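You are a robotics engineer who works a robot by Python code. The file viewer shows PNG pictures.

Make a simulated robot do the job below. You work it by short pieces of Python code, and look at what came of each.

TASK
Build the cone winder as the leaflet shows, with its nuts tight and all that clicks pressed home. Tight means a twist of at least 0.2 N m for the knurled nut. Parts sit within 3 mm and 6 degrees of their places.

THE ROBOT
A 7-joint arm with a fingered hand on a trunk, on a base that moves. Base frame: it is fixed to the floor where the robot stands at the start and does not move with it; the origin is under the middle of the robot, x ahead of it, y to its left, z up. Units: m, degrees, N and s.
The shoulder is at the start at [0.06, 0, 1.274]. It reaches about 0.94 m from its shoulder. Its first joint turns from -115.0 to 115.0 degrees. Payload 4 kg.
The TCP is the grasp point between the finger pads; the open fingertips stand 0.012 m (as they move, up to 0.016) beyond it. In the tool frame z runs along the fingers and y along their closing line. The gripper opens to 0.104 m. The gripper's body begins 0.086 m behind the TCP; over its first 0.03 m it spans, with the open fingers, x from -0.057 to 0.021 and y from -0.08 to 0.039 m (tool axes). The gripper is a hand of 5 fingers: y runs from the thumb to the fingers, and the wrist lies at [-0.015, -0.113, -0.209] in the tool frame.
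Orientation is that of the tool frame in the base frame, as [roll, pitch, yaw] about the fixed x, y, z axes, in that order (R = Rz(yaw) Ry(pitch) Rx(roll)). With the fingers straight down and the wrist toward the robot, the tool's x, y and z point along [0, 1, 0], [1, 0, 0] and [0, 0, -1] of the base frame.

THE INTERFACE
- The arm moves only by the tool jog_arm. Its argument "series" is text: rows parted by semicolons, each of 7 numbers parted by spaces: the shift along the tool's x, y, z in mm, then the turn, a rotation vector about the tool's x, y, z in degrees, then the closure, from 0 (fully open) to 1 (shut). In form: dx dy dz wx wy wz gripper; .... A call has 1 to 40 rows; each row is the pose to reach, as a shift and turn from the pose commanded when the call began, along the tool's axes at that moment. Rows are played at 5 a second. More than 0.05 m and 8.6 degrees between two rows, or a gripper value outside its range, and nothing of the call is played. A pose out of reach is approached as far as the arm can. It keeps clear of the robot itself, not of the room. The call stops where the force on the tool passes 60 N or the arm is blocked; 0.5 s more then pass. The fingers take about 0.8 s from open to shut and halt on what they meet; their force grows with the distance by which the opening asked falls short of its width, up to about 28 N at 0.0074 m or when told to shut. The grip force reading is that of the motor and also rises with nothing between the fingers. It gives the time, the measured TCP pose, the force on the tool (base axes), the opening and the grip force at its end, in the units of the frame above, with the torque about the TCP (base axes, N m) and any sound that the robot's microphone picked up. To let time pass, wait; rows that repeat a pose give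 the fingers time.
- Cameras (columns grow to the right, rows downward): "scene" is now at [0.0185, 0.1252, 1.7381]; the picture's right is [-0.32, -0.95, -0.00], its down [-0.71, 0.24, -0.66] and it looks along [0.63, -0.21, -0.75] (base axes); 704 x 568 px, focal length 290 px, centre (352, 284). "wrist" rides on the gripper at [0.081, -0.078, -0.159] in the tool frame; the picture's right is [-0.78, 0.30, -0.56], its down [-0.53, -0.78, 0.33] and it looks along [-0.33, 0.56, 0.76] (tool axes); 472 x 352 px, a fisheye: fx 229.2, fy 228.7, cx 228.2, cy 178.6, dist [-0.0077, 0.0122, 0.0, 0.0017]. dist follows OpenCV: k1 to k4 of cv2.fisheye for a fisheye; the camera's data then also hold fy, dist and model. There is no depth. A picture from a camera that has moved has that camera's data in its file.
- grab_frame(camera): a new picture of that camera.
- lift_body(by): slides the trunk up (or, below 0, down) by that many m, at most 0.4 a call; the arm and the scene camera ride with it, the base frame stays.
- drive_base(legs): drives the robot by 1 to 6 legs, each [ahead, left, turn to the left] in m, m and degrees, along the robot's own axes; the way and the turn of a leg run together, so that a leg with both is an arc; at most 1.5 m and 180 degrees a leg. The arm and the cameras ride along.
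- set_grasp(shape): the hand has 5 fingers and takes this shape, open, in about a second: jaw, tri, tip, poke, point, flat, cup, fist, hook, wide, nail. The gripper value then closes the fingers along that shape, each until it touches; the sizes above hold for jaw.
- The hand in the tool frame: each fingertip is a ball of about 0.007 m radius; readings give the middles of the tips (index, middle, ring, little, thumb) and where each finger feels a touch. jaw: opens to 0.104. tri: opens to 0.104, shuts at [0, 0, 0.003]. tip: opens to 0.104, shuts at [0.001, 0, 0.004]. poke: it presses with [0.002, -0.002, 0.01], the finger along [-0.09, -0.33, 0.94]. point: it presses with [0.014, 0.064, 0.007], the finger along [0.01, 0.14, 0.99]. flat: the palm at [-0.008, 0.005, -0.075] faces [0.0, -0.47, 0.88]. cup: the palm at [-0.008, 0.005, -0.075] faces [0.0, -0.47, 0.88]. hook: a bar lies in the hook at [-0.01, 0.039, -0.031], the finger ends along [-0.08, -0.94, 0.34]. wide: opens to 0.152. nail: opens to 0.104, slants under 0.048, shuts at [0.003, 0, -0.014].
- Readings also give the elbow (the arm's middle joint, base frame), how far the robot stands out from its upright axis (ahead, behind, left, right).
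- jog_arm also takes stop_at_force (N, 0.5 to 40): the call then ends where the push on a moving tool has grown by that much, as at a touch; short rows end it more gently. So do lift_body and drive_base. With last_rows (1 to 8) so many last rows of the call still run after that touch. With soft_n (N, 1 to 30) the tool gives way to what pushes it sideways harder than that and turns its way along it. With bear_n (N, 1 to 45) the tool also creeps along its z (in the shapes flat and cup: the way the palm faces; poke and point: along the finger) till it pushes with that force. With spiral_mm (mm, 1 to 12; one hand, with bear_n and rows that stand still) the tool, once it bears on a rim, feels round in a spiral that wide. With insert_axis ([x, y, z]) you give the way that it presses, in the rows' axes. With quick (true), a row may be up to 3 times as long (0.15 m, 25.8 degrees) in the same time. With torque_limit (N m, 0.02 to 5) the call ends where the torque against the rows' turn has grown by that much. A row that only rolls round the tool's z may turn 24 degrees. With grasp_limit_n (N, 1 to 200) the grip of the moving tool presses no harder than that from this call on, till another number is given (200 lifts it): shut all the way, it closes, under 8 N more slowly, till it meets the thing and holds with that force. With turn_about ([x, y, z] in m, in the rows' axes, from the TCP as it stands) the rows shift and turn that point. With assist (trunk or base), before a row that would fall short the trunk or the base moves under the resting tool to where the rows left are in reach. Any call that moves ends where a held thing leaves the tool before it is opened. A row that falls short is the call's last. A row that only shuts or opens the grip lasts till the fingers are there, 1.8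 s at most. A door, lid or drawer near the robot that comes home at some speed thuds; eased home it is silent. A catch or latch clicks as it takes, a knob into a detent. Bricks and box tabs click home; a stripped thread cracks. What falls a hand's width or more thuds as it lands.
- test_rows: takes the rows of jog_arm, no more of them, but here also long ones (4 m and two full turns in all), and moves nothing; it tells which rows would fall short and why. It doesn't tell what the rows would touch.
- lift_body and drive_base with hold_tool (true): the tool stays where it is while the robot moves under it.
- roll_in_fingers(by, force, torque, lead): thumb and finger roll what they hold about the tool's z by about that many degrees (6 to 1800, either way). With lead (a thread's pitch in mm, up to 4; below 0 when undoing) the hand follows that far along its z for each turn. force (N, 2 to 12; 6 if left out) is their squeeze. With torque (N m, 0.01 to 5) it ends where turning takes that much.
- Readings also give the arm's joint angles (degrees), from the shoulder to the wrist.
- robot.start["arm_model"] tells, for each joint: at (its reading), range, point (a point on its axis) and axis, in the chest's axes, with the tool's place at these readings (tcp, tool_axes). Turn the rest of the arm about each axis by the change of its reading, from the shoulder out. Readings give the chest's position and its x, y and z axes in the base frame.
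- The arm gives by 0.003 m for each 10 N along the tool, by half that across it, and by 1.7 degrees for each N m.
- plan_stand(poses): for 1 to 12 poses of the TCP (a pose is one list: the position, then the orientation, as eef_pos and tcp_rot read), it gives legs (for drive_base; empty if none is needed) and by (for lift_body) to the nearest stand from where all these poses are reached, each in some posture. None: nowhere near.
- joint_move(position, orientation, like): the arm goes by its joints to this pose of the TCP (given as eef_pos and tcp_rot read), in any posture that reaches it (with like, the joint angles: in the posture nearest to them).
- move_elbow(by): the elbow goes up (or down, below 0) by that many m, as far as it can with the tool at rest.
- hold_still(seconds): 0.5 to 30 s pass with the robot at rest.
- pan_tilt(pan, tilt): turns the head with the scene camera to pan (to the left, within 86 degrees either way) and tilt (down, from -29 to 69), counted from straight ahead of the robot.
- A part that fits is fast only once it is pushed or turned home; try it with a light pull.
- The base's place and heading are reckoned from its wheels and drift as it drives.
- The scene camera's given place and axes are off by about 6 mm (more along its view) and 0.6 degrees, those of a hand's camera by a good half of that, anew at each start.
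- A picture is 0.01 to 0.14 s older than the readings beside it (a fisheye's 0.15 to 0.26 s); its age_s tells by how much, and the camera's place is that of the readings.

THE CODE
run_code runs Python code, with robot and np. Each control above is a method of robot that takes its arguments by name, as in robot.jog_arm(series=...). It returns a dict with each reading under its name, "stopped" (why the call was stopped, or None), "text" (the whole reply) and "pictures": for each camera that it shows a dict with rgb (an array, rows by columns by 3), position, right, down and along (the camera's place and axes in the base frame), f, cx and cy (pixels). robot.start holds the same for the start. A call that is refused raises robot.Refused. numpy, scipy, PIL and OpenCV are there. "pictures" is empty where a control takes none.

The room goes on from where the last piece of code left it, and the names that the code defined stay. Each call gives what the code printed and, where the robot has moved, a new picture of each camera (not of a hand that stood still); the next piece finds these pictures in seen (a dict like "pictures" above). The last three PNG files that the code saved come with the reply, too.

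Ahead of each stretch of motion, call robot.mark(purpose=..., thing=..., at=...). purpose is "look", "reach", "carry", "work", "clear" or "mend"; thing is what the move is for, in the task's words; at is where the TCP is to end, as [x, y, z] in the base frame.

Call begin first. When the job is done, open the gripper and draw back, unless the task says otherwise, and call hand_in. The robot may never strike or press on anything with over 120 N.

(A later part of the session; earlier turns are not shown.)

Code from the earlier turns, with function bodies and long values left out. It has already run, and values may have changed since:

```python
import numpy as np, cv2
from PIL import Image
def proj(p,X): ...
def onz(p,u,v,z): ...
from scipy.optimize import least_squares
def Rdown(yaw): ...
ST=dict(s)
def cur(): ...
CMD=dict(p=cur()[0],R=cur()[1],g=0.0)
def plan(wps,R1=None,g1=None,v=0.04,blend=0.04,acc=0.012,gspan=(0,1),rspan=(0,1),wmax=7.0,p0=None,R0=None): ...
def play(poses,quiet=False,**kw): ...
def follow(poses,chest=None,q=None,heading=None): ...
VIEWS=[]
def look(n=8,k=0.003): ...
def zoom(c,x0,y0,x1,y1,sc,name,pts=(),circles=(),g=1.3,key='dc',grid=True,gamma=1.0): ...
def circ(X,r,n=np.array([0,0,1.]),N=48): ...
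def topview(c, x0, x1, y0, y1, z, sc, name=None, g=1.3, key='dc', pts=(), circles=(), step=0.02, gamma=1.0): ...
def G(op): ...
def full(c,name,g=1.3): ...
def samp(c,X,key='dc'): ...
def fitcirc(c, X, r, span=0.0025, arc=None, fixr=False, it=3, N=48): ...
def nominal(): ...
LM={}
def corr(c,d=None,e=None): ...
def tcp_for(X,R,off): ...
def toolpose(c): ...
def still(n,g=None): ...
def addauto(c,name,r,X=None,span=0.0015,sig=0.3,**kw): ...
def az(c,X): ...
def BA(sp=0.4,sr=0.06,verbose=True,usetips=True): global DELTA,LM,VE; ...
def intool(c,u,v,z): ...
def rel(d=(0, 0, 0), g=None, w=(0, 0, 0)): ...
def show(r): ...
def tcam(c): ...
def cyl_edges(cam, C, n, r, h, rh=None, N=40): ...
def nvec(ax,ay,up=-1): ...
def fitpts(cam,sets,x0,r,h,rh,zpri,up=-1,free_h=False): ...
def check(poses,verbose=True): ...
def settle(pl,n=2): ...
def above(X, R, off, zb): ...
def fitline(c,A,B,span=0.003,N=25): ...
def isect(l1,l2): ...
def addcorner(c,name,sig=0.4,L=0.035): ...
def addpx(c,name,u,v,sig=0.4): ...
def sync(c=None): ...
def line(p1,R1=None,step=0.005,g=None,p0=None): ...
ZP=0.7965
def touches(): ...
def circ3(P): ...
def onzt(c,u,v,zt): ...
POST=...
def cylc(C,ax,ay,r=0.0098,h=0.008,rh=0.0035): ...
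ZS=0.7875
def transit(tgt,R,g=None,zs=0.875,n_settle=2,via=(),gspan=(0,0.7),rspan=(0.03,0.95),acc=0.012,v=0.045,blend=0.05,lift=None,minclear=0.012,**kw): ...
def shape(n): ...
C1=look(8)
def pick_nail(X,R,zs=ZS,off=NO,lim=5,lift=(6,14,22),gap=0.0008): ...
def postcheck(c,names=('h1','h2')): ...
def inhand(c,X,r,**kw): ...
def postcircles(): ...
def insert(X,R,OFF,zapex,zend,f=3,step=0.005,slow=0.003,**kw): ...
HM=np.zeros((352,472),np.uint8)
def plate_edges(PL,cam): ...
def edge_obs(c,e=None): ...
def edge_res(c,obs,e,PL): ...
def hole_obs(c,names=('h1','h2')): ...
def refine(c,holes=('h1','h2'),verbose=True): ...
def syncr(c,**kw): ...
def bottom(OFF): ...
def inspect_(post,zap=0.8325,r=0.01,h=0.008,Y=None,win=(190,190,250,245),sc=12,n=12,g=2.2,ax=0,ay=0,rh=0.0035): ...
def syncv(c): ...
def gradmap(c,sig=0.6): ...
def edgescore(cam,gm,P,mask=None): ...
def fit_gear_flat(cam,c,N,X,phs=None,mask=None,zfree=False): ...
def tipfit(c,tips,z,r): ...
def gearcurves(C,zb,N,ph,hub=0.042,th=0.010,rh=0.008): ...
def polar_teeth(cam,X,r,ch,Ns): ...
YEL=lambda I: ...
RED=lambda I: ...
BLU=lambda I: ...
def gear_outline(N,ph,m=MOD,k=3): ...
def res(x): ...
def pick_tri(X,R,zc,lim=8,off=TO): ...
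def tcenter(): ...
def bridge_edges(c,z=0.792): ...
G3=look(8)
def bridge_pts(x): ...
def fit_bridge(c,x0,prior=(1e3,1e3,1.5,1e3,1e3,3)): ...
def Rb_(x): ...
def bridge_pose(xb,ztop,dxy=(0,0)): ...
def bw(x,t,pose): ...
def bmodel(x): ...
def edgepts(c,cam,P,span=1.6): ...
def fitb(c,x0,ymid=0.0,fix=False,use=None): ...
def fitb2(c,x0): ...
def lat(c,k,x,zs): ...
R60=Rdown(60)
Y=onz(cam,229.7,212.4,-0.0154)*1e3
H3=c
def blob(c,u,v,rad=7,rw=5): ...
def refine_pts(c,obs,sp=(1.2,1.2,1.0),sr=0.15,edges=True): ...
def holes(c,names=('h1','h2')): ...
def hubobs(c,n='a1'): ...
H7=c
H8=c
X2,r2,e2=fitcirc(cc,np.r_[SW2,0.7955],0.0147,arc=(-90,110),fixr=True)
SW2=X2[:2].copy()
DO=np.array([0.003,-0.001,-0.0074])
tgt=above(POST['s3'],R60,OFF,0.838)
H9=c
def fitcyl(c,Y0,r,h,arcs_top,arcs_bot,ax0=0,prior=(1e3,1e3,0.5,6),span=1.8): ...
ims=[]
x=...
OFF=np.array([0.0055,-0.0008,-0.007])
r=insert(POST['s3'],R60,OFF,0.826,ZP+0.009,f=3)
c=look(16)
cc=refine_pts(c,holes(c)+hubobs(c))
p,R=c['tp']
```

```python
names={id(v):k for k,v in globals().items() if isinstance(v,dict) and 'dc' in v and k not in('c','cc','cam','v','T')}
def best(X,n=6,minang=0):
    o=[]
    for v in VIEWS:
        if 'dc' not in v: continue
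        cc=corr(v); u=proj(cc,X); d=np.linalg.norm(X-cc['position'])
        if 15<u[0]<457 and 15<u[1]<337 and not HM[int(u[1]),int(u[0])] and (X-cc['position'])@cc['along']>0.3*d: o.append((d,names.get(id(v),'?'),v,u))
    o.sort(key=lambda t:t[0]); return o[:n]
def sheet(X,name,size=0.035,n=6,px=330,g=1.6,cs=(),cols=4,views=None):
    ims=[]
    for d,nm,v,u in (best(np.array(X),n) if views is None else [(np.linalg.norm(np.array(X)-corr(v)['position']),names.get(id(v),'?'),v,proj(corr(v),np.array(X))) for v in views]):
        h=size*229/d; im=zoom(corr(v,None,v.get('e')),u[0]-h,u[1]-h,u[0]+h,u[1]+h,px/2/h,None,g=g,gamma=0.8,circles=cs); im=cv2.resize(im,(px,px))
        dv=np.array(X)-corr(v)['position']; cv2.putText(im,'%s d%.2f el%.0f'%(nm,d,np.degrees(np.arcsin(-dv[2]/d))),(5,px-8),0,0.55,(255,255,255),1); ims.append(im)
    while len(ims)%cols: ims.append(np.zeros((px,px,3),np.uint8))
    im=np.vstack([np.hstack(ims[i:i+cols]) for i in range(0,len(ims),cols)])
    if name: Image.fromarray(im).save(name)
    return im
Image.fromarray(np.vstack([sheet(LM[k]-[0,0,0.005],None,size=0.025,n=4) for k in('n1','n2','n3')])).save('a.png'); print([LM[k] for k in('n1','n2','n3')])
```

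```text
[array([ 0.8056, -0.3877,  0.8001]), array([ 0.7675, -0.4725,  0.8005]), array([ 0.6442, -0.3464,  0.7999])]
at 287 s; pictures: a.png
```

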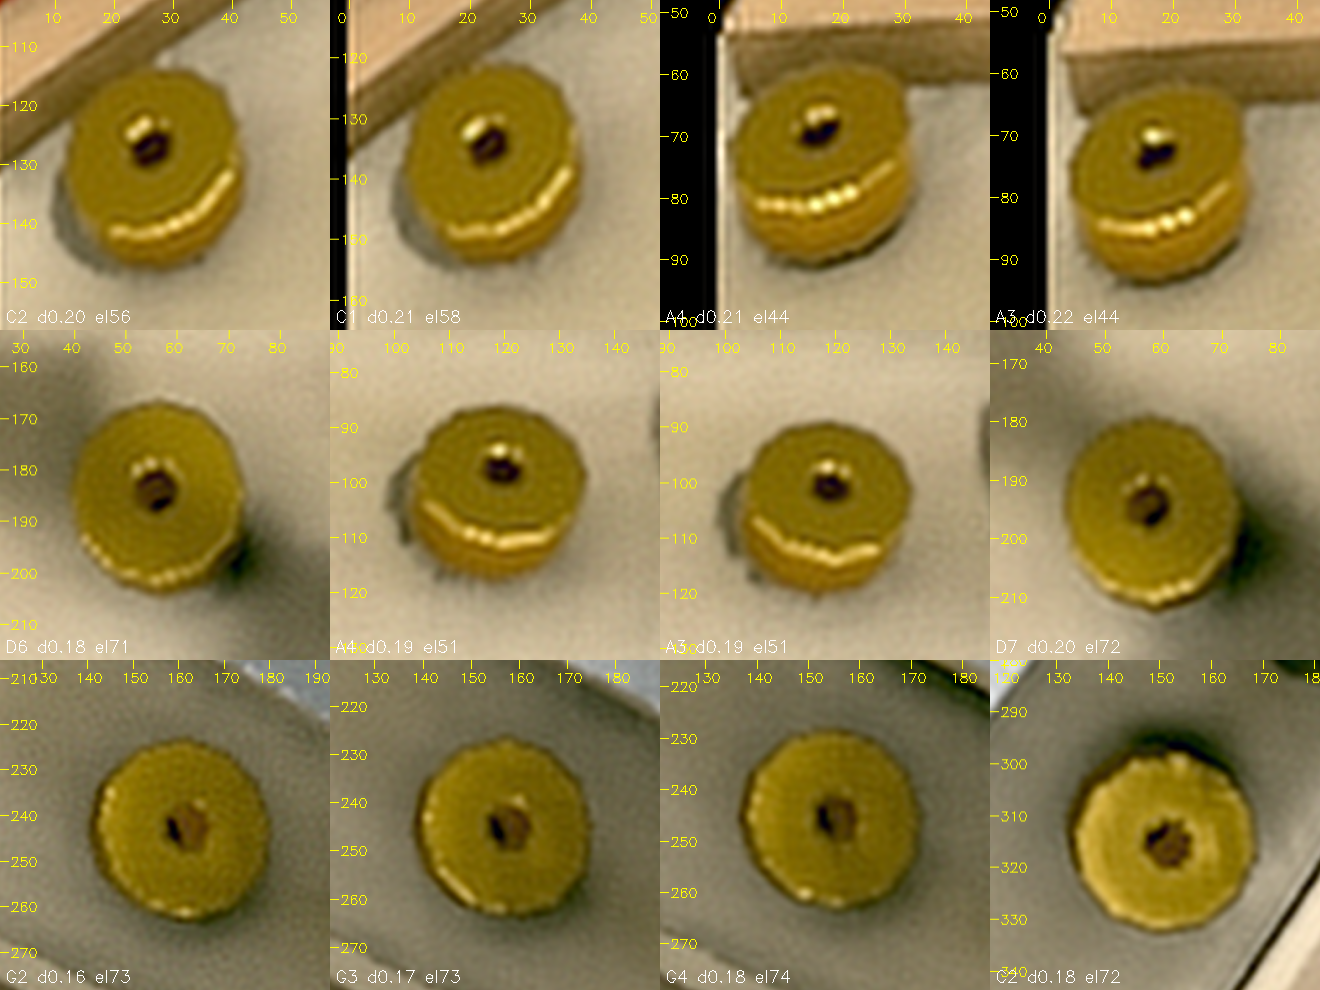

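```python
topview(corr(G3),0.59,0.72,-0.41,-0.28,0.800,5,'a.png',g=1.3)
topview(corr(C1),0.70,0.92,-0.68,-0.32,0.800,3.6,'b.png',g=1.3)
def ikok(p,R):
    pl=plan([CMD['p']+[0,0,0.06],np.array(p)+[0,0,0.06],p],R); o=follow(pl); return '%.4f'%o[-1][1],np.degrees(o[-1][0]).round()
for nm,X,yaws in (('n3',LM['n3'],(20,40,60)),('n1',LM['n1'],(-85,-70,20,45,60)),('n2',LM['n2'],(20,30,40))):
    for yaw in yaws: print(nm,yaw,*ikok(np.r_[X[:2],0.799],Rdown(yaw)))
print(robot.start['arm_model'])
```

```text
n3 20 0.0000 [ 70.  80.  46.  80. -23.  22. -64.]
n3 40 0.0000 [ 69.  85.  51.  70. -22.  41. -84.]
n3 60 0.0000 [  65.   88.   52.   58.  -23.   58. -100.]
n1 -85 0.0000 [  2.  95. -57.  36.  27.  46.  68.]
n1 -70 0.0000 [  3.  90. -47.  46.  25.  31.  50.]
n1 20 0.0000 [ 44.  95.  46.  28. -14.  46. -68.]
n1 45 0.1669 [ 28. 108.  54.   2. -13.  83. -96.]
n1 60 0.2979 [  22.  112.   54.    2.  -14.  105. -111.]
n2 20 0.0562 [ 40. 105.  51.   2. -13.  66. -79.]
n2 30 0.1602 [ 36. 108.  53.   2. -12.  78. -89.]
n2 40 0.2427 [ 32. 110.  54.   2. -13.  91. -99.]
{'at': [83.99, 24.52, 9.21, 111.82, 48.22, 45.13, -111.3], 'range': [[-112.0, 112.0], [-18.0, 155.0], [-147.0, 147.0], [2.0, 152.0], [-164.0, 164.0], [-115.0, 115.0], [-172.0, 172.0]], 'point': [[0.0596, 0.0007, -0.0999], [0.0596, 0.0008, 0.0001], [0.0641, -0.0425, 0.0957], [0.0747, -0.1434, 0.3187], [0.0992, -0.2174, 0.2383], [0.1514, -0.3747, 0.0674], [0.1936, -0.3747, 0.0115]], 'axis': [[0.0003, -0.0006, -1.0], [0.9945, 0.1048, 0.0003], [0.0432, -0.4121, 0.9101], [0.9664, 0.2483, 0.0666], [0.2192, -0.6607, -0.7179], [0.744, -0.3628, 0.5611], [0.6019, -0.0005, -0.7985]], 'slides': [False, False, False, False, False, False, False], 'tcp': [0.2649, -0.3598, -0.1418], 'tool_axes': [[-0.0001, 1.0, -0.0007], [1.0, 0.0001,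 0.0001], [0.0001, -0.0007, -1.0]]}
at 287 s; pictures: a.png, b.png
```

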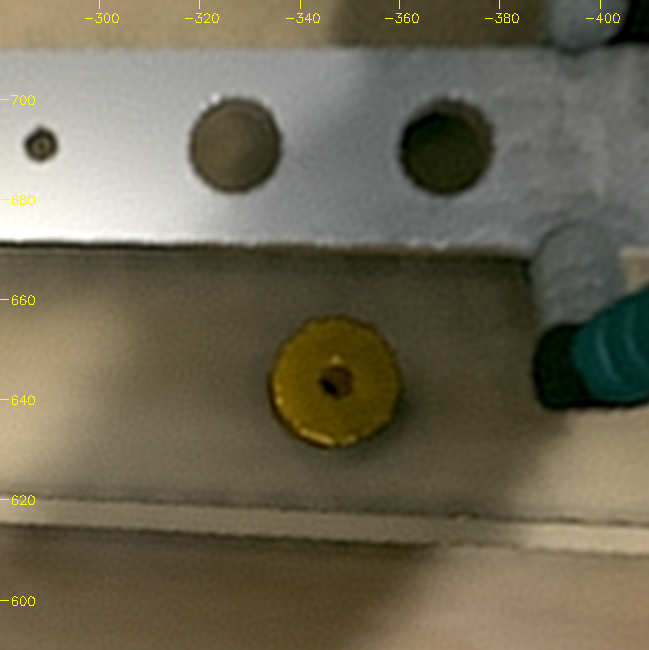

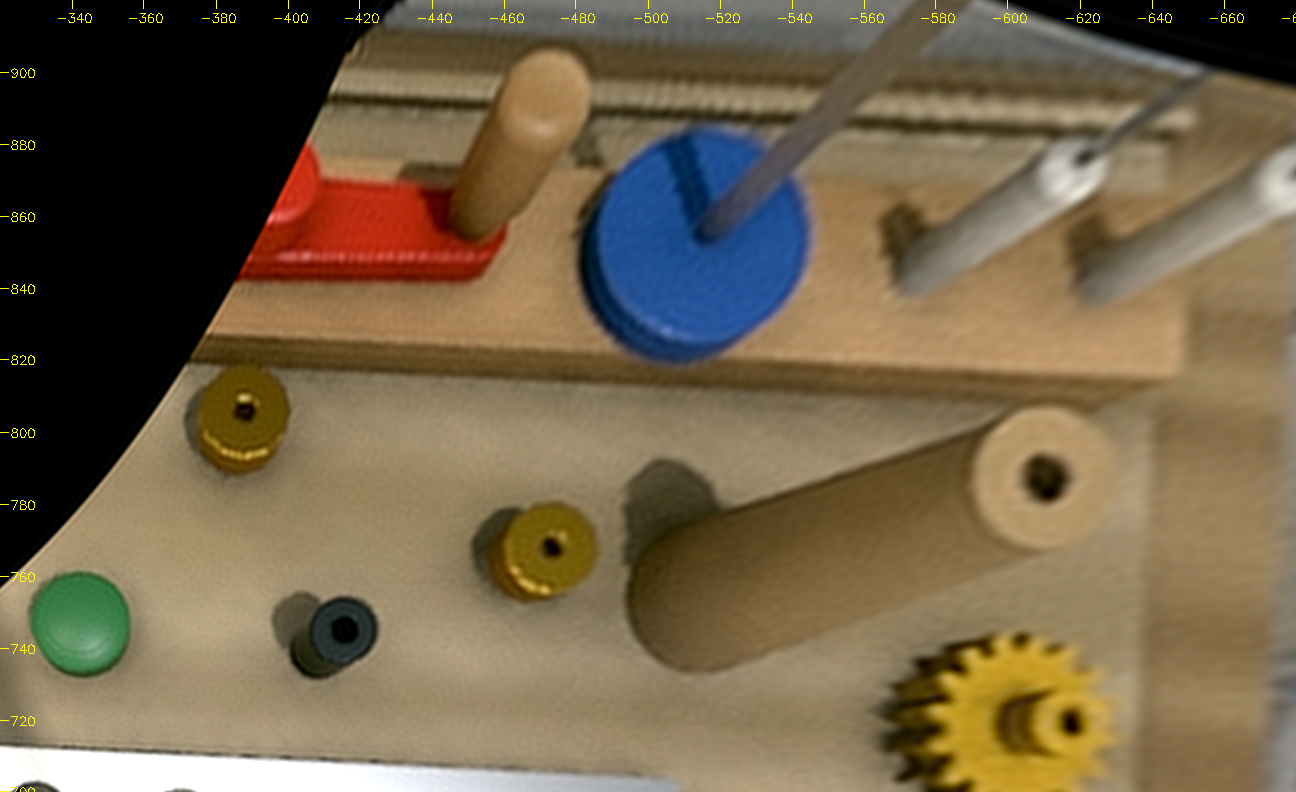

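```python
robot.mark(purpose='clear',thing='steel disc',at=[0.80,0.28,0.86])
CMD['R']=R60; p0=CMD['p'].copy()
r=play(still(1,G(0.039))+[(p0+[0,0,0.006],R60,G(0.039)),(p0+[0,0,0.02],R60,G(0.039))],quiet=True); print(r.get('touch'))
H11=look(12)
N3=np.array([0.644,-0.3468]); N1=LM['n1'][:2].copy(); N2=LM['n2'][:2].copy()
robot.mark(purpose='reach',thing='knurled nut',at=[0.644,-0.347,0.7995])
r=transit(np.r_[N3,0.832],R60,G(0.06),zs=0.86,via=[[0.77,0.02,0.865]],blend=0.06,n_settle=0)
shape('tip'); show(ST)
c=look(10); J1=c; cc=corr(c)
X,rr,e=fitcirc(cc,np.r_[N3,0.7998],0.0127,arc=(-90,110)); print(X,rr,e)
full(c,'a.png')
cc=refine_pts(H11,holes(H11)+hubobs(H11)); Image.fromarray(zoom(cc,180,180,260,260,8,None,g=3,gamma=0.7,circles=[circ(np.r_[POST['s3'],ZP+0.016],0.0147),circ(np.r_[POST['s3'],0.8225],0.003)])).save('b.png')
```

```text
None
rows 19 leaflet clear 0.033 ik err 0.0000 q [ 65.  84.  52.  61. -21.  59. -99.]
{'stopped': None, 'clock': 293.5, 'eef_pos': [0.6464, -0.3478, 0.8329], 'tcp_rot': [-179.9, -0.4, 150.1], 'contact_force': [0.2, 0.1, -0.2], 'torque': [0.04, -0.01, -0.01], 'opening': 0.0596, 'gripper_force': 0.0}
[64.8, 83.9, 52.6, 60.9, -21.5, 59.7, -97.6]
fingertips: [[0.0002, 0.056, 0.0032], [-0.009, -0.0032, -0.0468], [-0.0249, -0.0078, -0.0554], [-0.0359, -0.008, -0.0617], [0.0, -0.0584, 0.002]]
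joint angles: [64.8, 83.9, 52.6, 61.0, -21.5, 59.6, -97.6]
[ 0.646  -0.3462  0.7998] 0.01334933698952604 0.17298991701122018
refine_pts 0 [ 0.14  0.33  0.53 -0.01 -0.03  0.04] [array([-0.,  0.]), array([ 0.9, -0.8])] tcp shift [0.2 0.4 0.6]
at 299 s; pictures: scene, wrist, a.png, b.png
```

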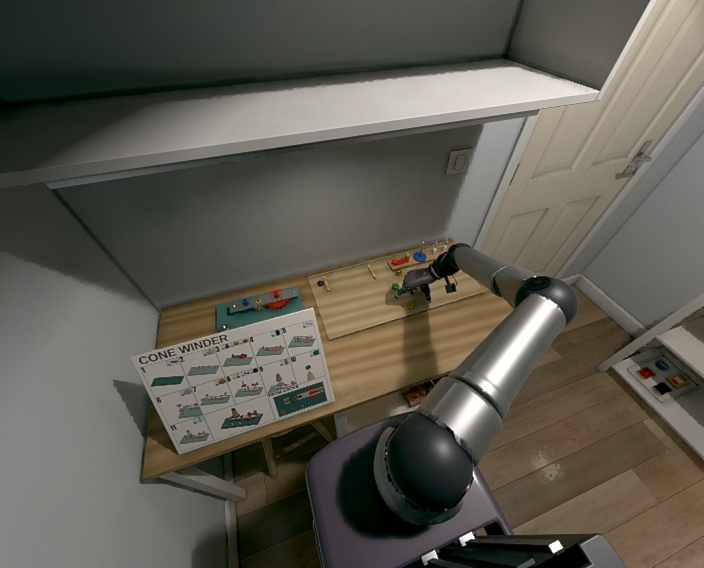

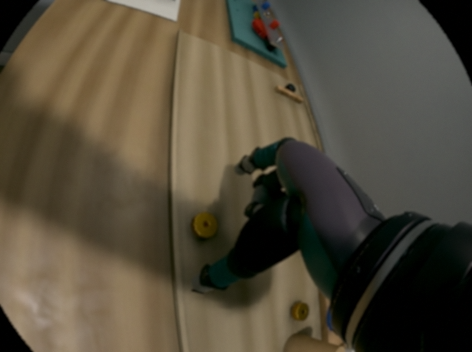

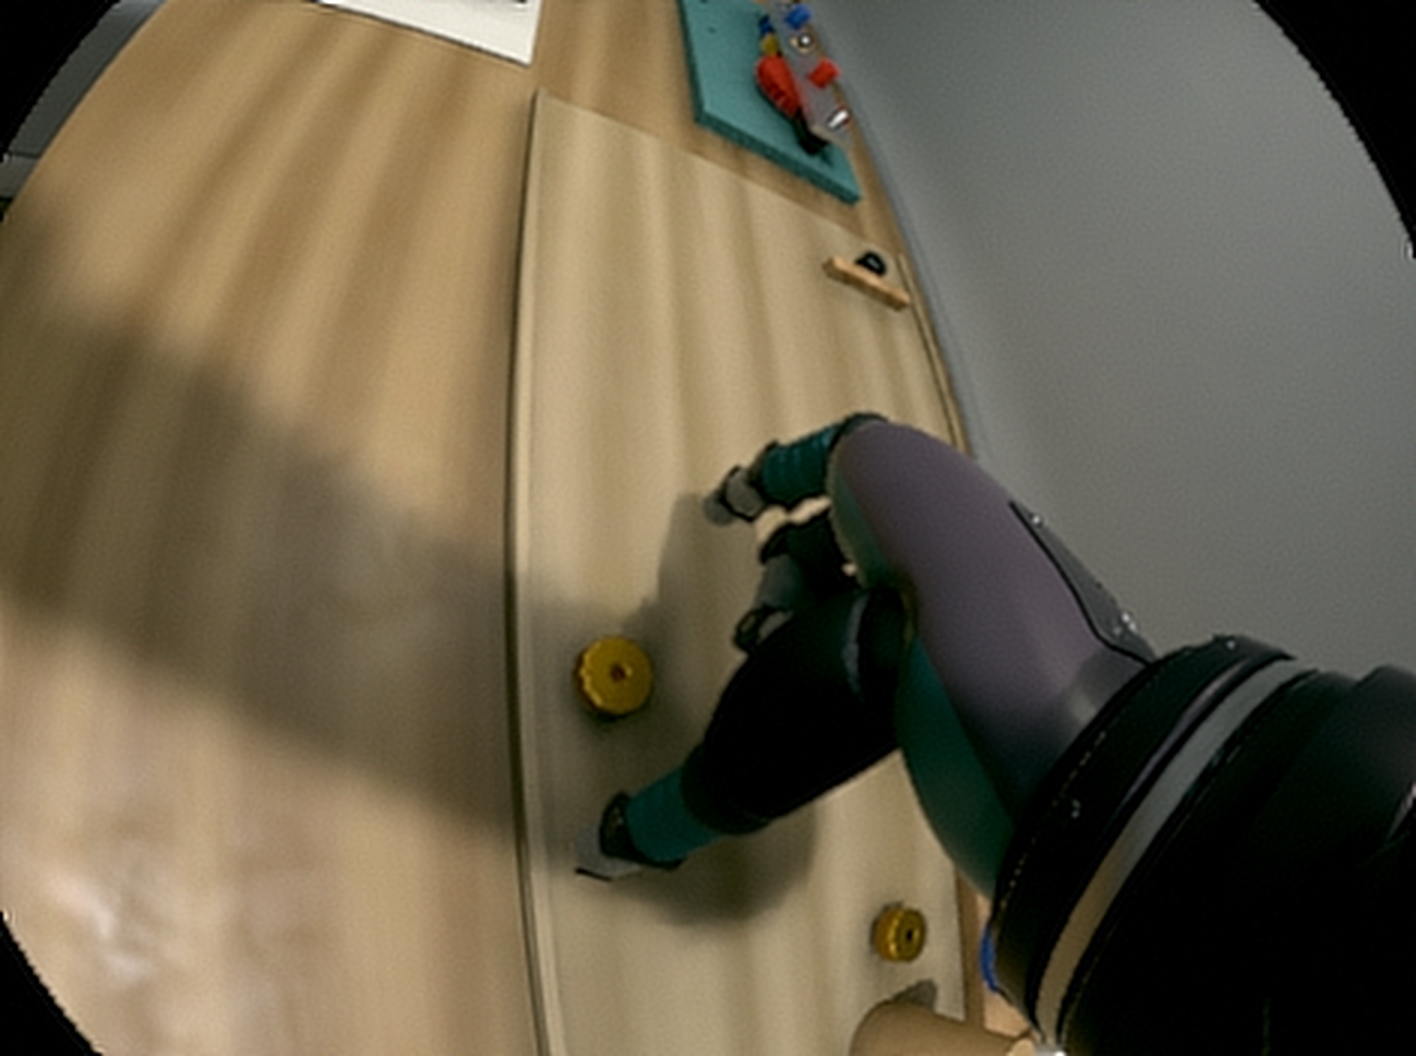

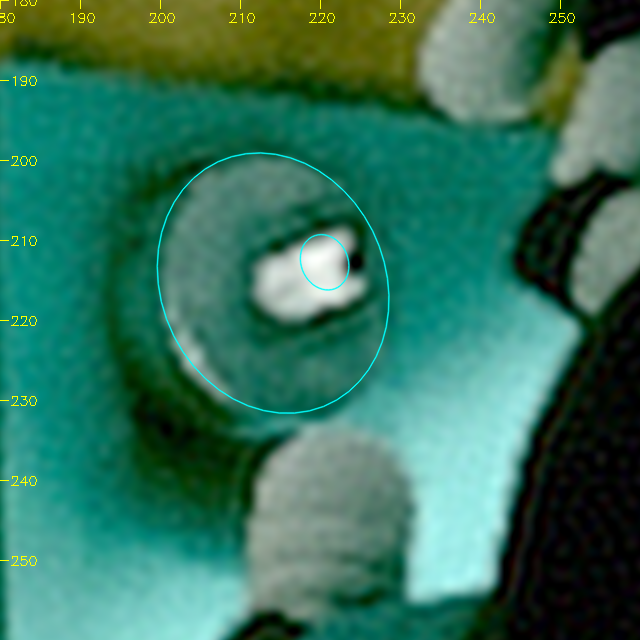

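```python
cc=corr(J1)
X,rr,e=fitcirc(cc,np.r_[0.645,-0.3465,0.7998],0.0128,arc=(-70,120),fixr=True); print(X,rr,e)
cs=[circ(X,0.0128),circ(X,0.003),circ(X-[0,0,0.012],0.0128)]
Image.fromarray(np.hstack([zoom(cc,185,205,225,245,16,None,g=1.8),zoom(cc,185,205,225,245,16,None,g=1.8,circles=cs)])).save('a.png'); print(toolpose(J1)[0],cur()[0])
```

```text
[ 0.6466 -0.3463  0.7998] 0.0128 0.2546268985438239
[ 0.6468 -0.3462  0.8335] [ 0.6467 -0.3473  0.8329]
at 299 s; pictures: a.png
```

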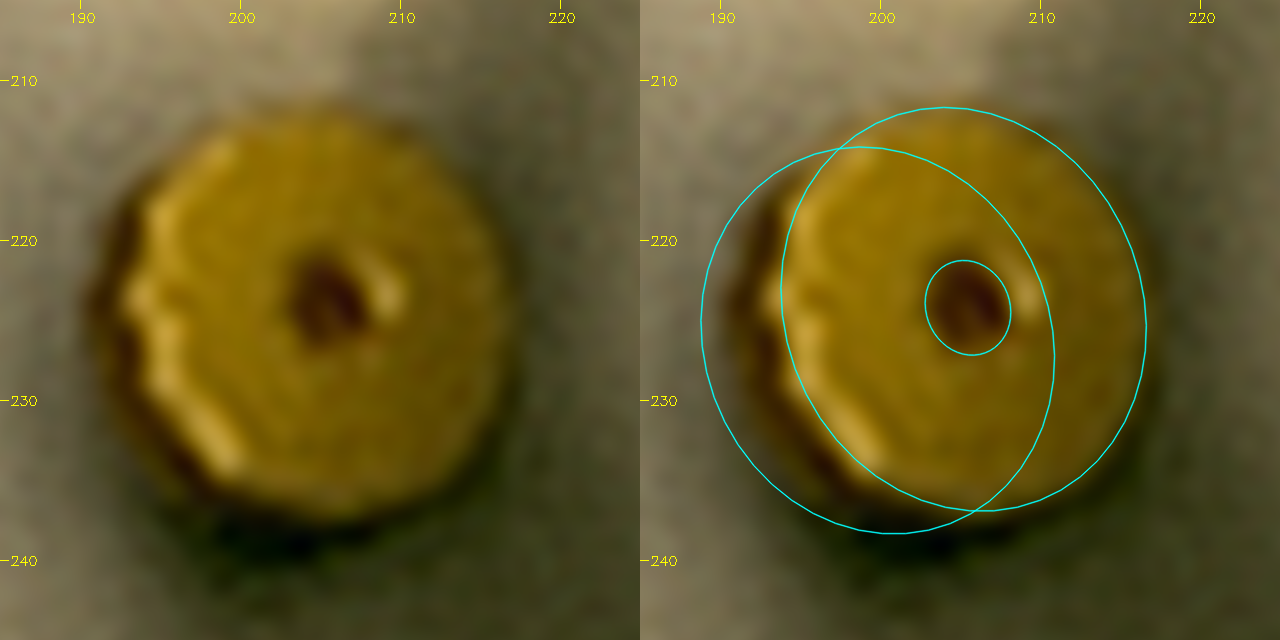

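```python
sync(J1); N3=np.array([0.6463,-0.3463]); PO=np.array([0.0012,-0.0005,0.004])
def pick_tip(X,R,zc,op,lim=8,off=PO,lift=(5,12,22)):
    tgt=above(X,R,off,zc)
    pl=plan([tgt+[0,0,0.016],tgt],R,G(op),acc=0.005,blend=0.01,gspan=(0,0.4))
    r=play(pl+[pl[-1]],quiet=True); print(r['eef_pos'],r['contact_force'],r.get('touch'),r['stopped'],r['fingertips'])
    if r['stopped']: return r
    r=play(still(3,1.0),grasp_limit_n=lim); show(r)
    if lift: r=play(settle([rel((0,0,-k)) for k in lift],2)); show(r)
    return r
r=pick_tip(N3,R60,0.7958,0.038); tcenter()
c=look(12); J2=c; Image.fromarray(zoom(tcam(c),185,175,265,255,10,None,g=1.8)).save('a.png')
```

```text
[0.6469, -0.3469, 0.7995] [0.3, 1.3, 4.5] [[0.0042, 0.021, 0.0109], None, None, None, None] None [[0.0007, 0.0202, 0.0019], [-0.0092, -0.0042, -0.0508], [-0.0254, -0.0069, -0.0575], [-0.0364, -0.0082, -0.0642], [0.0009, -0.0216, 0.002]]
{'stopped': None, 'clock': 304.2, 'eef_pos': [0.6474, -0.3462, 0.7998], 'tcp_rot': [179.8, 0.0, 150.0], 'contact_force': [-0.7, 1.9, 4.9], 'torque': [0.1, -0.05, 0.06], 'opening': 0.0252, 'gripper_force': 8.2}
mean force: [0.33, 0.89, 4.13]
fingertips: [[0.0005, 0.0167, 0.0031], [-0.0093, -0.0028, -0.0589], [-0.0253, -0.005, -0.0658], [-0.0365, -0.0057, -0.0699], [0.0011, -0.0184, 0.0027]]
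touch: [[0.0008, 0.0146, 0.0072], -, -, -, [0.0019, -0.0133, 0.0021]]
joint angles: [63.9, 87.7, 51.7, 58.3, -21.8, 58.4, -99.9]
{'stopped': None, 'clock': 305.3, 'eef_pos': [0.6457, -0.3481, 0.8202], 'tcp_rot': [-179.9, 0.0, 149.9], 'contact_force': [-0.2, 1.0, -0.6], 'torque': [0.0, 0.01, 0.0], 'opening': 0.0228, 'gripper_force': 8.1}
mean force: [0.42, 0.05, 0.15]
fingertips: [[0.0004, 0.017, 0.0033], [-0.0088, -0.0024, -0.0591], [-0.0254, -0.0038, -0.0661], [-0.0365, -0.0057, -0.0699], [0.0012, -0.0182, 0.0025]]
touch: [[-0.0019, 0.0111, 0.004], -, -, -, [0.0023, -0.013, 0.0034]]
joint angles: [64.5, 85.3, 52.0, 60.0, -21.4, 58.9, -98.8]
touch mid [ 0.2 -0.9  3.7]
at 305 s; pictures: scene, wrist, a.png
```

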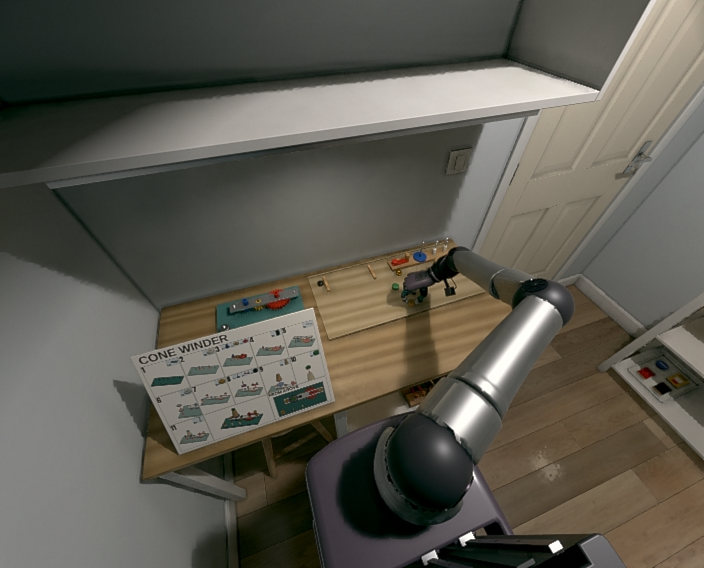

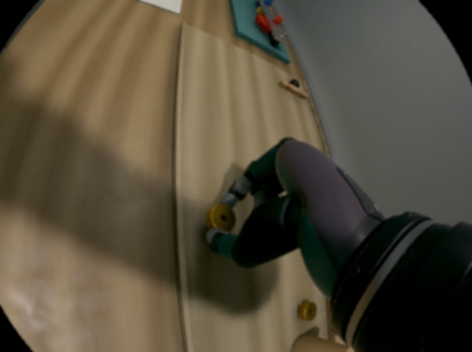

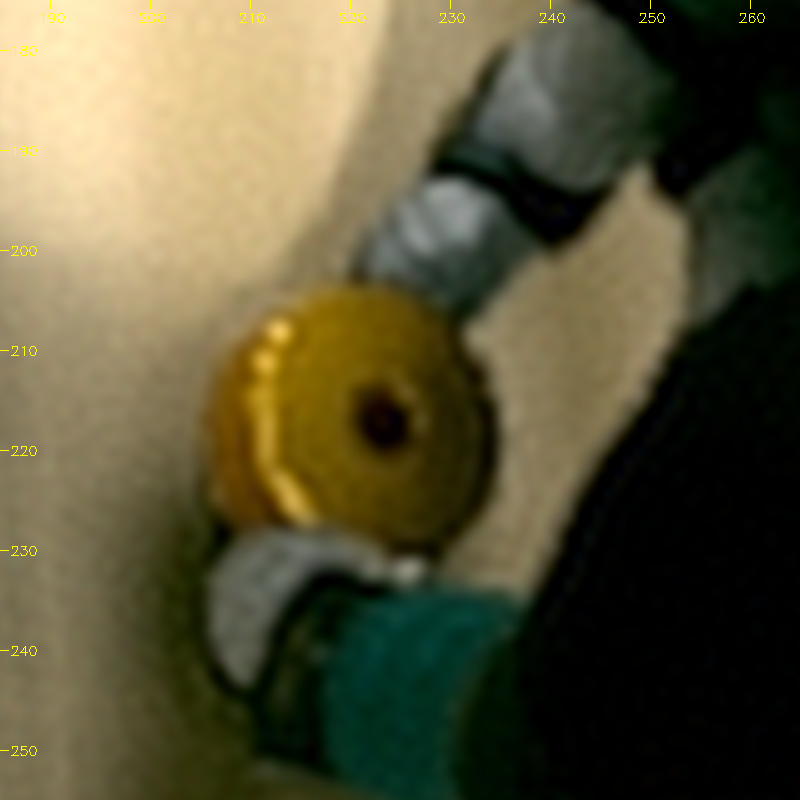

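```python
cam=tcam(J2)
for z in (-0.002,0,0.002): print(onz(cam,223.3,217.0,z))
Y0=onz(cam,223.3,217.0,0.0)*1e3
x,m=fitcyl(J2,Y0,0.0128,0.009,[(-40,40),(130,240)],[(-60,20)],prior=(1e3,1e3,0.7,6)); print(x.round(2))
Image.fromarray(np.hstack([zoom(cam,198,195,245,240,13,None,g=1.8,pts=np.vstack(m)),zoom(cam,198,195,245,240,13,None,g=1.8,circles=cylc(Y0,0,0,r=0.0128,h=0.0105,rh=0.003))])).save('a.png'); xn=x
```

```text
[ 0.0015 -0.001  -0.002 ]
[0.0005 0.     0.    ]
[-0.0004  0.0011  0.002 ]
[ 0.28 -0.59  0.57 -0.74]
at 305 s; pictures: a.png
```

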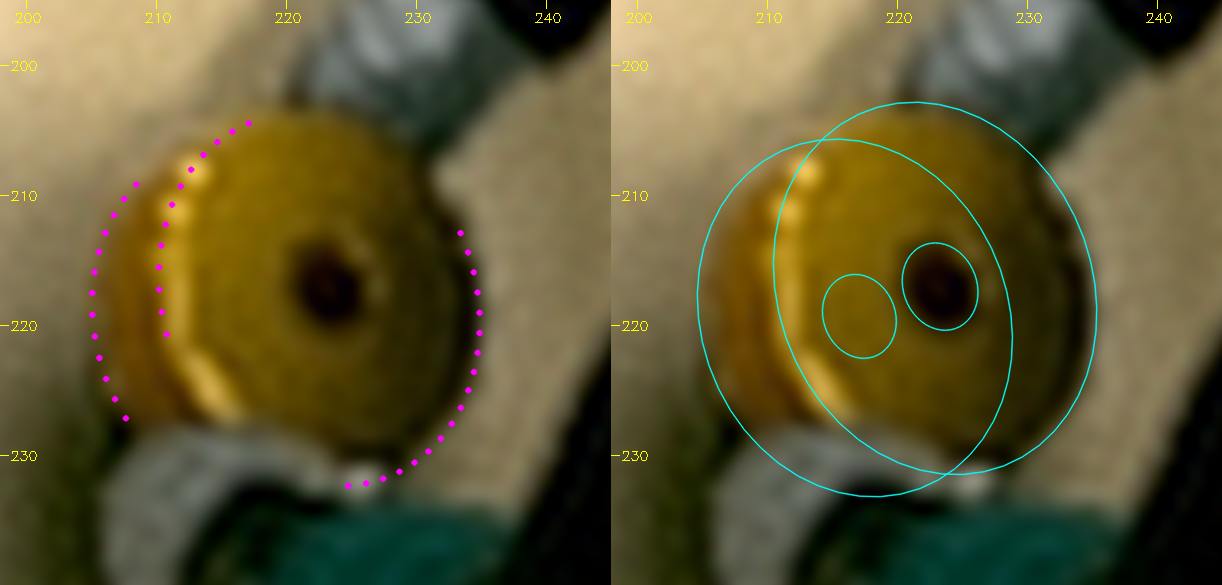

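```python
OFF=np.array([0.0006,-0.0006,0.0105]); YN=np.array([0.6,-0.4,0.0])
tgt=above(POST['s3'],R60,OFF,0.837)
robot.mark(purpose='carry',thing='knurled nut',at=[float(v) for v in above(POST['s3'],R60,OFF,0.824)])
r=transit(tgt,R60,None,zs=0.868,via=[[0.77,0.02,0.868]],blend=0.05,acc=0.01); tcenter()
c=look(24); J3=c; cc=refine_pts(c,holes(c)+hubobs(c)); p,R=c['tp']; print('post in tool',(R.T@(np.r_[POST['s3'],0.8275]-p)*1e3).round(1),p)
print('disc',fitcirc(cc,np.r_[POST['s3'],ZP+0.016],0.0147,arc=(100,260),fixr=True))
Image.fromarray(np.hstack([zoom(cc,180,185,250,255,10,None,g=3,gamma=0.7),zoom(cc,180,185,250,255,10,None,g=3,gamma=0.7,circles=[circ(np.r_[POST['s3'],ZP+0.016],0.0147),circ(np.r_[POST['s3'],ZP+0.016],0.003),circ(np.r_[POST['s3'],0.825],0.003)]+[p+v@R.T for v in cylc(YN,0,0,r=0.0128,h=0.0105,rh=0.003)])])).save('a.png')
```

```text
rows 20 leaflet clear 0.033 ik err 0.0000 q [ -8.  79.  39.  54. -19.  26. -40.]
{'stopped': None, 'clock': 310.5, 'eef_pos': [0.7918, 0.2802, 0.845], 'tcp_rot': [-179.9, 0.1, 149.9], 'contact_force': [-0.8, 0.6, -0.6], 'torque': [0.02, 0.02, -0.05], 'opening': 0.0224, 'gripper_force': 8.0}
[-7.5, 78.6, 37.7, 55.8, -17.3, 25.1, -41.1]
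touch mid [ 0.7 -0.1  3.6]
refine_pts 6 [1.07 0.86 0.04 0.04 0.02 0.03] [array([ 0.1, -0.1]), array([0. , 0.1]), array([ 0.6, -0.7])] tcp shift [1. 1. 0.]
post in tool [-1.3  1.  17.2] [0.7917 0.2824 0.8447]
disc (array([0.7931, 0.2811, 0.8125]), 0.0147, np.float64(0.14687517679729706))
at 311 s; pictures: scene, wrist, a.png
```

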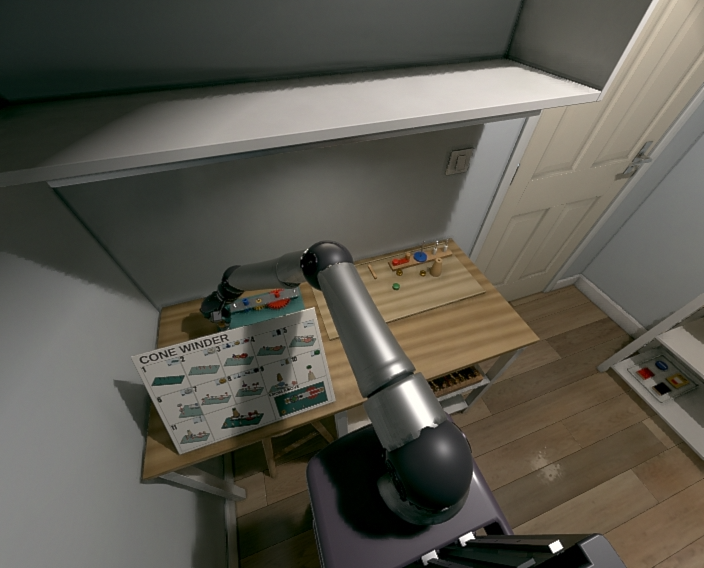

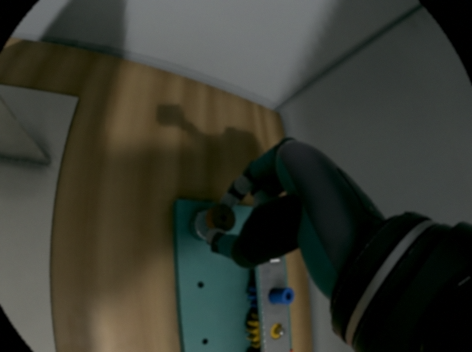

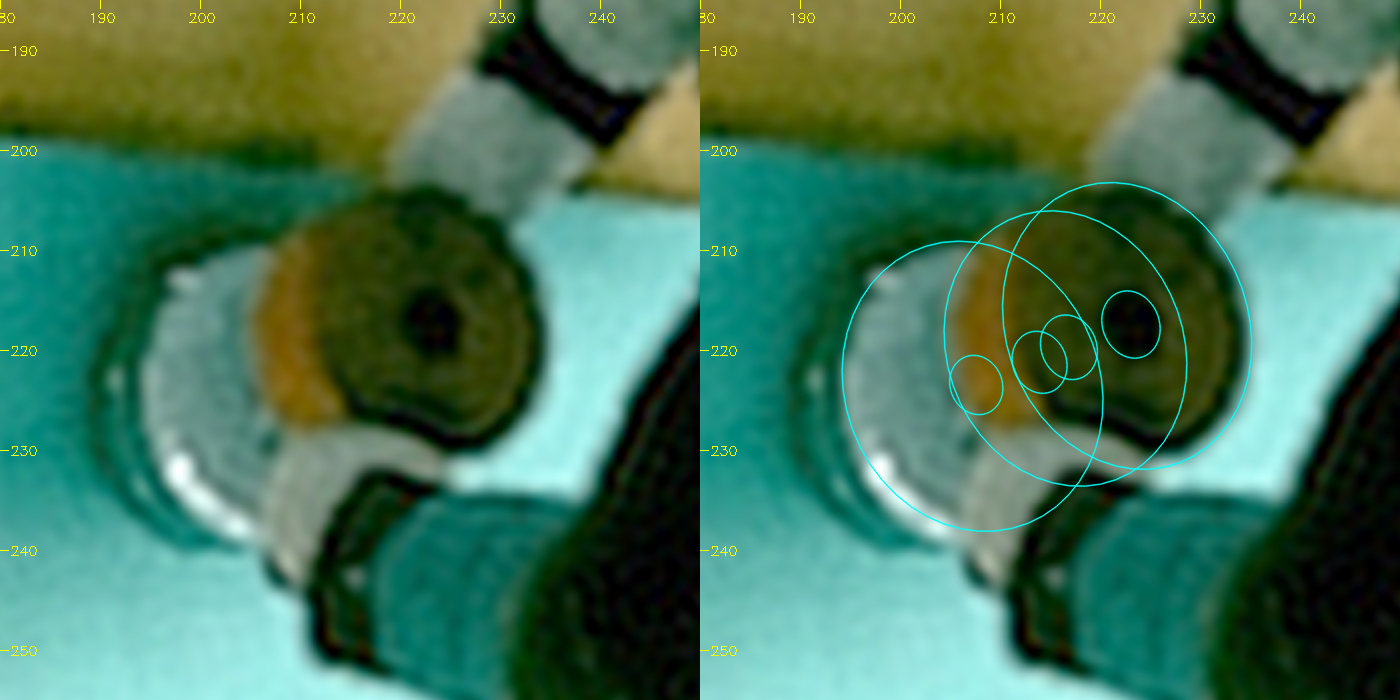

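```python
POST['s3']=np.array([0.7932,0.2823])
CMD['p'],CMD['R']=J3['tp'][0].copy(),J3['tp'][1].copy()
p1=above(POST['s3'],R60,OFF,0.831); p2=above(POST['s3'],R60,OFF,0.819)
r=play([(p1,R60,1.0)]*2+line(p2,R60,0.0015,p0=p1),stop_at_force=3); show(r); print('bottom',cur()[0][2]-OFF[2])
def nutlook(post,zap,g=3,zs=None):
    c=look(20); cc=refine_pts(c,holes(c)+hubobs(c)); p,R=c['tp']; print('post in tool',(R.T@(np.r_[POST[post],zap]-p)*1e3).round(1),p)
    Image.fromarray(np.hstack([zoom(cc,185,185,255,255,10,None,g=g,gamma=0.7),zoom(cc,185,185,255,255,10,None,g=g,gamma=0.7,circles=[circ(np.r_[POST[post],zap-0.0025],0.003)]+[p+v@R.T for v in cylc(YN,0,0,r=0.012,h=0.010,rh=0.003)])])).save('a.png'); return c
J4=nutlook('s3',0.8275)
```

```text
{'stopped': None, 'clock': 313.1, 'eef_pos': [0.7942, 0.28, 0.8291], 'tcp_rot': [-179.9, 0.1, 150.0], 'contact_force': [1.1, 1.6, -0.8], 'torque': [-0.01, 0.02, 0.01], 'opening': 0.0233, 'gripper_force': 7.8}
fingertips: [[0.0002, 0.0176, 0.0039], [-0.0085, -0.0022, -0.0594], [-0.0254, -0.0038, -0.0661], [-0.0365, -0.0057, -0.0699], [0.0021, -0.0174, 0.0025]]
touch: [[-0.0011, 0.013, 0.004], -, -, -, [0.0007, -0.0126, 0.0019]]
joint angles: [-7.8, 80.8, 37.9, 53.8, -17.4, 25.0, -42.2]
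bottom 0.8186
refine_pts 0 [-0.34  0.89  1.31  0.02 -0.02 -0.02] [array([ 0.1, -0.1]), array([-0.2,  0.2]), array([ 0.9, -0.8])] tcp shift [-0.3  0.9  1.4]
post in tool [1.  0.1 3.3] [0.794  0.2817 0.8308]
at 313 s; pictures: scene, wrist, a.png
```

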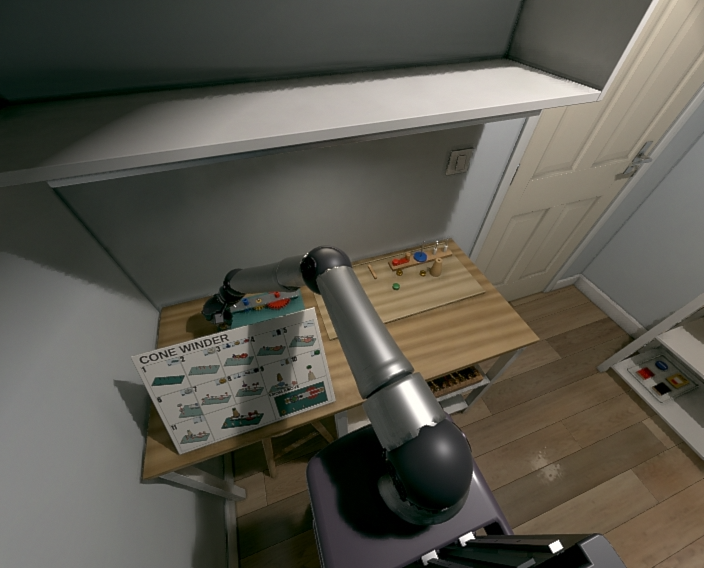

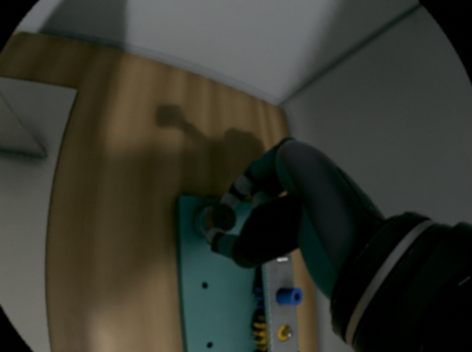

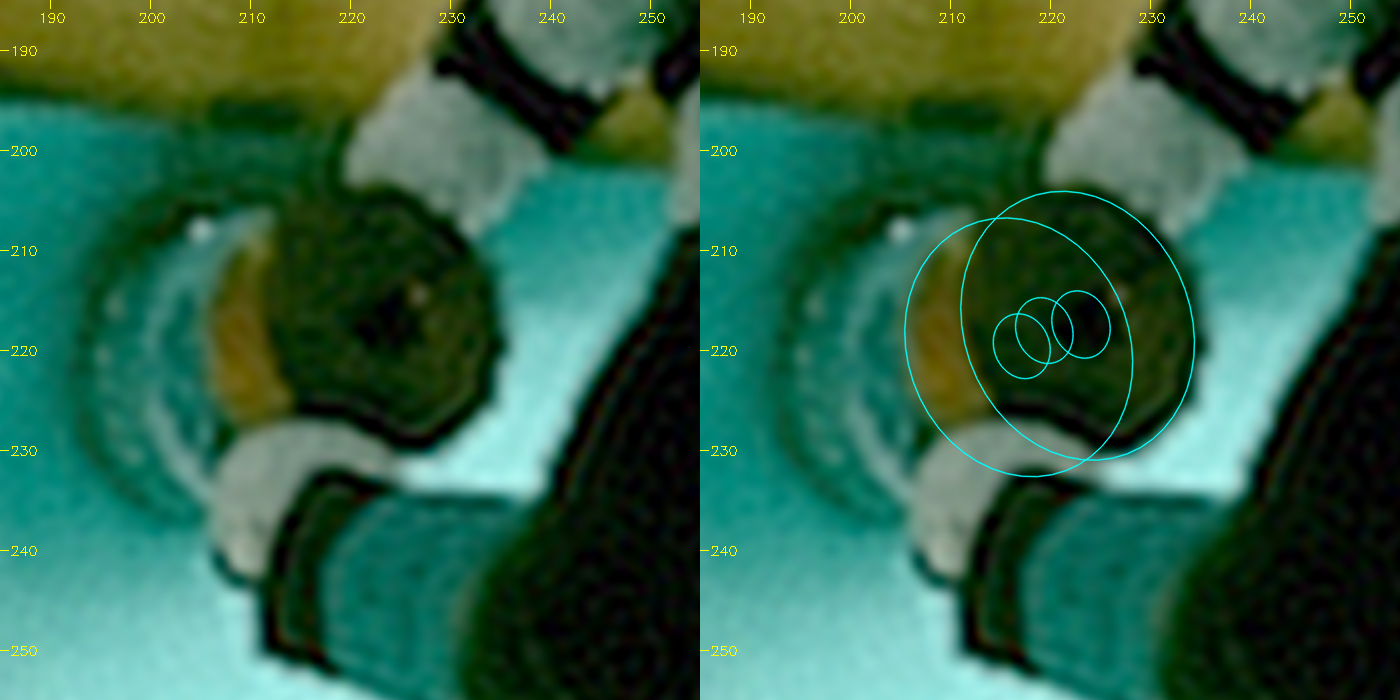

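```python
p2=CMD['p']-[0,0,0.008]
r=play(settle(line(p2,R60,0.001),1),stop_at_force=2.5); show(r); print('bottom',cur()[0][2]-OFF[2])
J5=nutlook('s3',0.8275)
```

```text
{'stopped': "stopped in row 3: the force on the tool changed by as much as was asked; the commanded pose now lies on the row's line, as far along as the tool got", 'clock': 314.2, 'eef_pos': [0.7955, 0.2801, 0.8287], 'tcp_rot': [-179.9, 0.1, 150.0], 'contact_force': [1.7, -0.4, -1.7], 'torque': [0.03, -0.05, 0.01], 'opening': 0.0234, 'gripper_force': 8.2}
fingertips: [[0.0002, 0.0176, 0.0039], [-0.0085, -0.0022, -0.0594], [-0.0254, -0.0038, -0.0661], [-0.0365, -0.0057, -0.0699], [0.0021, -0.0174, 0.0025]]
touch: [[-0.0013, 0.0132, 0.0041], -, -, -, [0.0004, -0.0114, 0.0015]]
joint angles: [-7.9, 81.0, 37.9, 53.6, -17.4, 24.9, -42.2]
stopped in row 3: the force on the tool changed by as much as was asked; the commanded pose now lies on the row's line, as far along as the tool got
bottom 0.8182
refine_pts 1 [ 0.31 -0.1   0.33 -0.    0.03 -0.03] [array([ 0.2, -0.1]), array([-0.1,  0.1]), array([ 0.8, -0.9])] tcp shift [ 0.2 -0.2  0.3]
post in tool [1.3 0.1 0.8] [0.7942 0.2816 0.8283]
at 314 s; pictures: scene, wrist, a.png
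```

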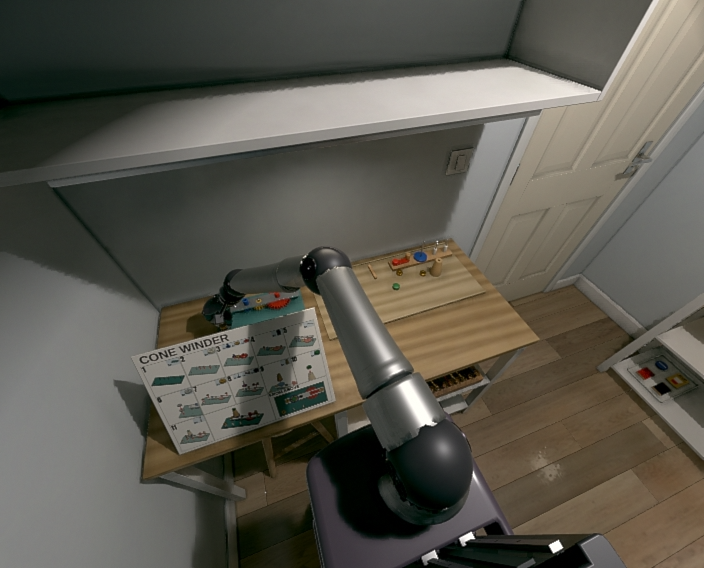

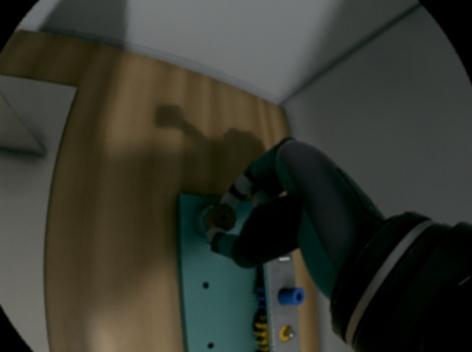

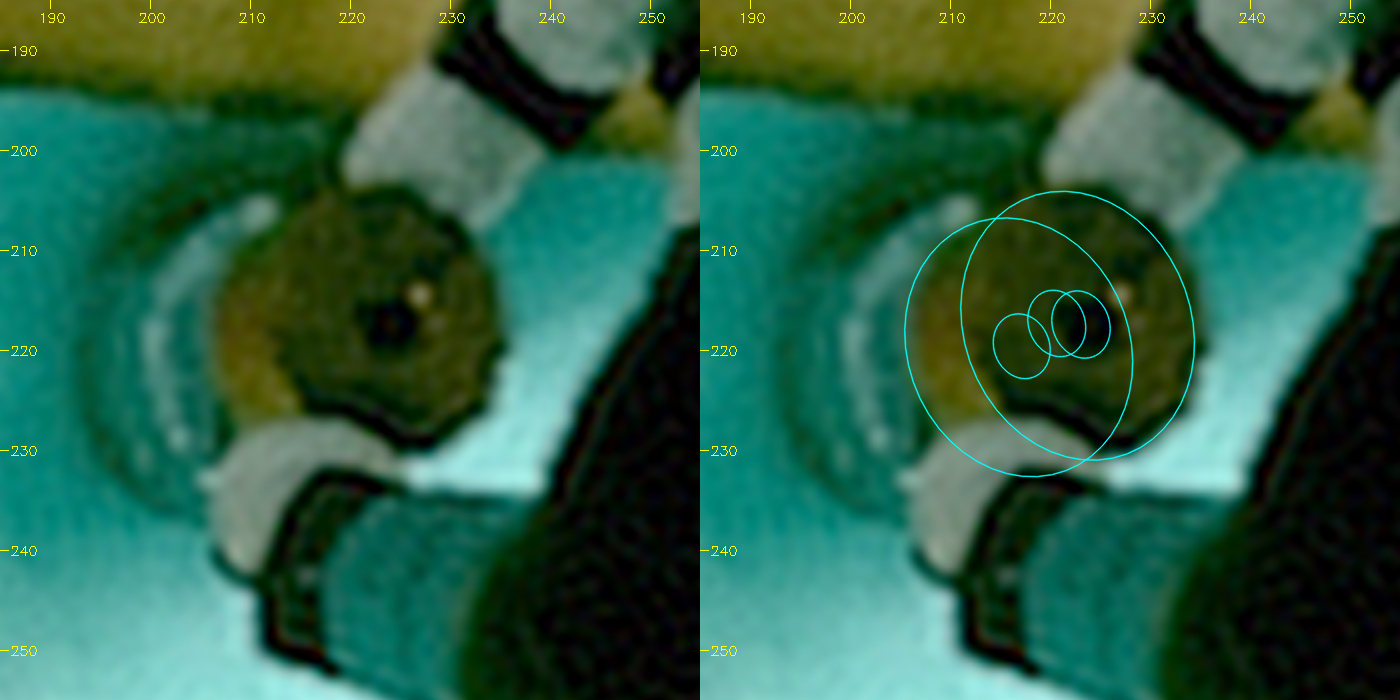

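```python
robot.mark(purpose='work',thing='knurled nut',at=[0.794,0.282,0.823])
CMD['R']=R60
r=play(still(5),bear_n=2.5); show(r); print('bottom',cur()[0][2]-OFF[2])
J6=nutlook('s3',0.8275)
```

```text
{'stopped': None, 'clock': 315.4, 'eef_pos': [0.796, 0.282, 0.8275], 'tcp_rot': [-179.9, 0.1, 150.4], 'contact_force': [0.2, -0.1, 3.3], 'torque': [-0.01, 0.0, -0.03], 'opening': 0.024, 'gripper_force': 7.9}
mean force: [0.94, -0.68, 1.79]
fingertips: [[0.0005, 0.0173, 0.0032], [-0.0085, -0.0022, -0.0594], [-0.0254, -0.0038, -0.0661], [-0.0365, -0.0057, -0.0699], [0.0021, -0.0174, 0.0025]]
touch: [[-0.0011, 0.0121, 0.0029], -, -, -, [0.0006, -0.0124, 0.0028]]
joint angles: [-7.8, 81.5, 38.3, 53.1, -17.5, 25.3, -42.9]
bottom 0.8170000000000001
refine_pts 0 [ 0.12  0.07  1.84 -0.01 -0.05 -0.03] [array([ 0.2, -0.1]), array([-0.2,  0.1]), array([ 0.6, -0.8])] tcp shift [ 0.3 -0.   1.9]
post in tool [ 1.3 -0.4 -0.1] [0.7945 0.282  0.8274]
at 315 s; pictures: scene, wrist, a.png
```

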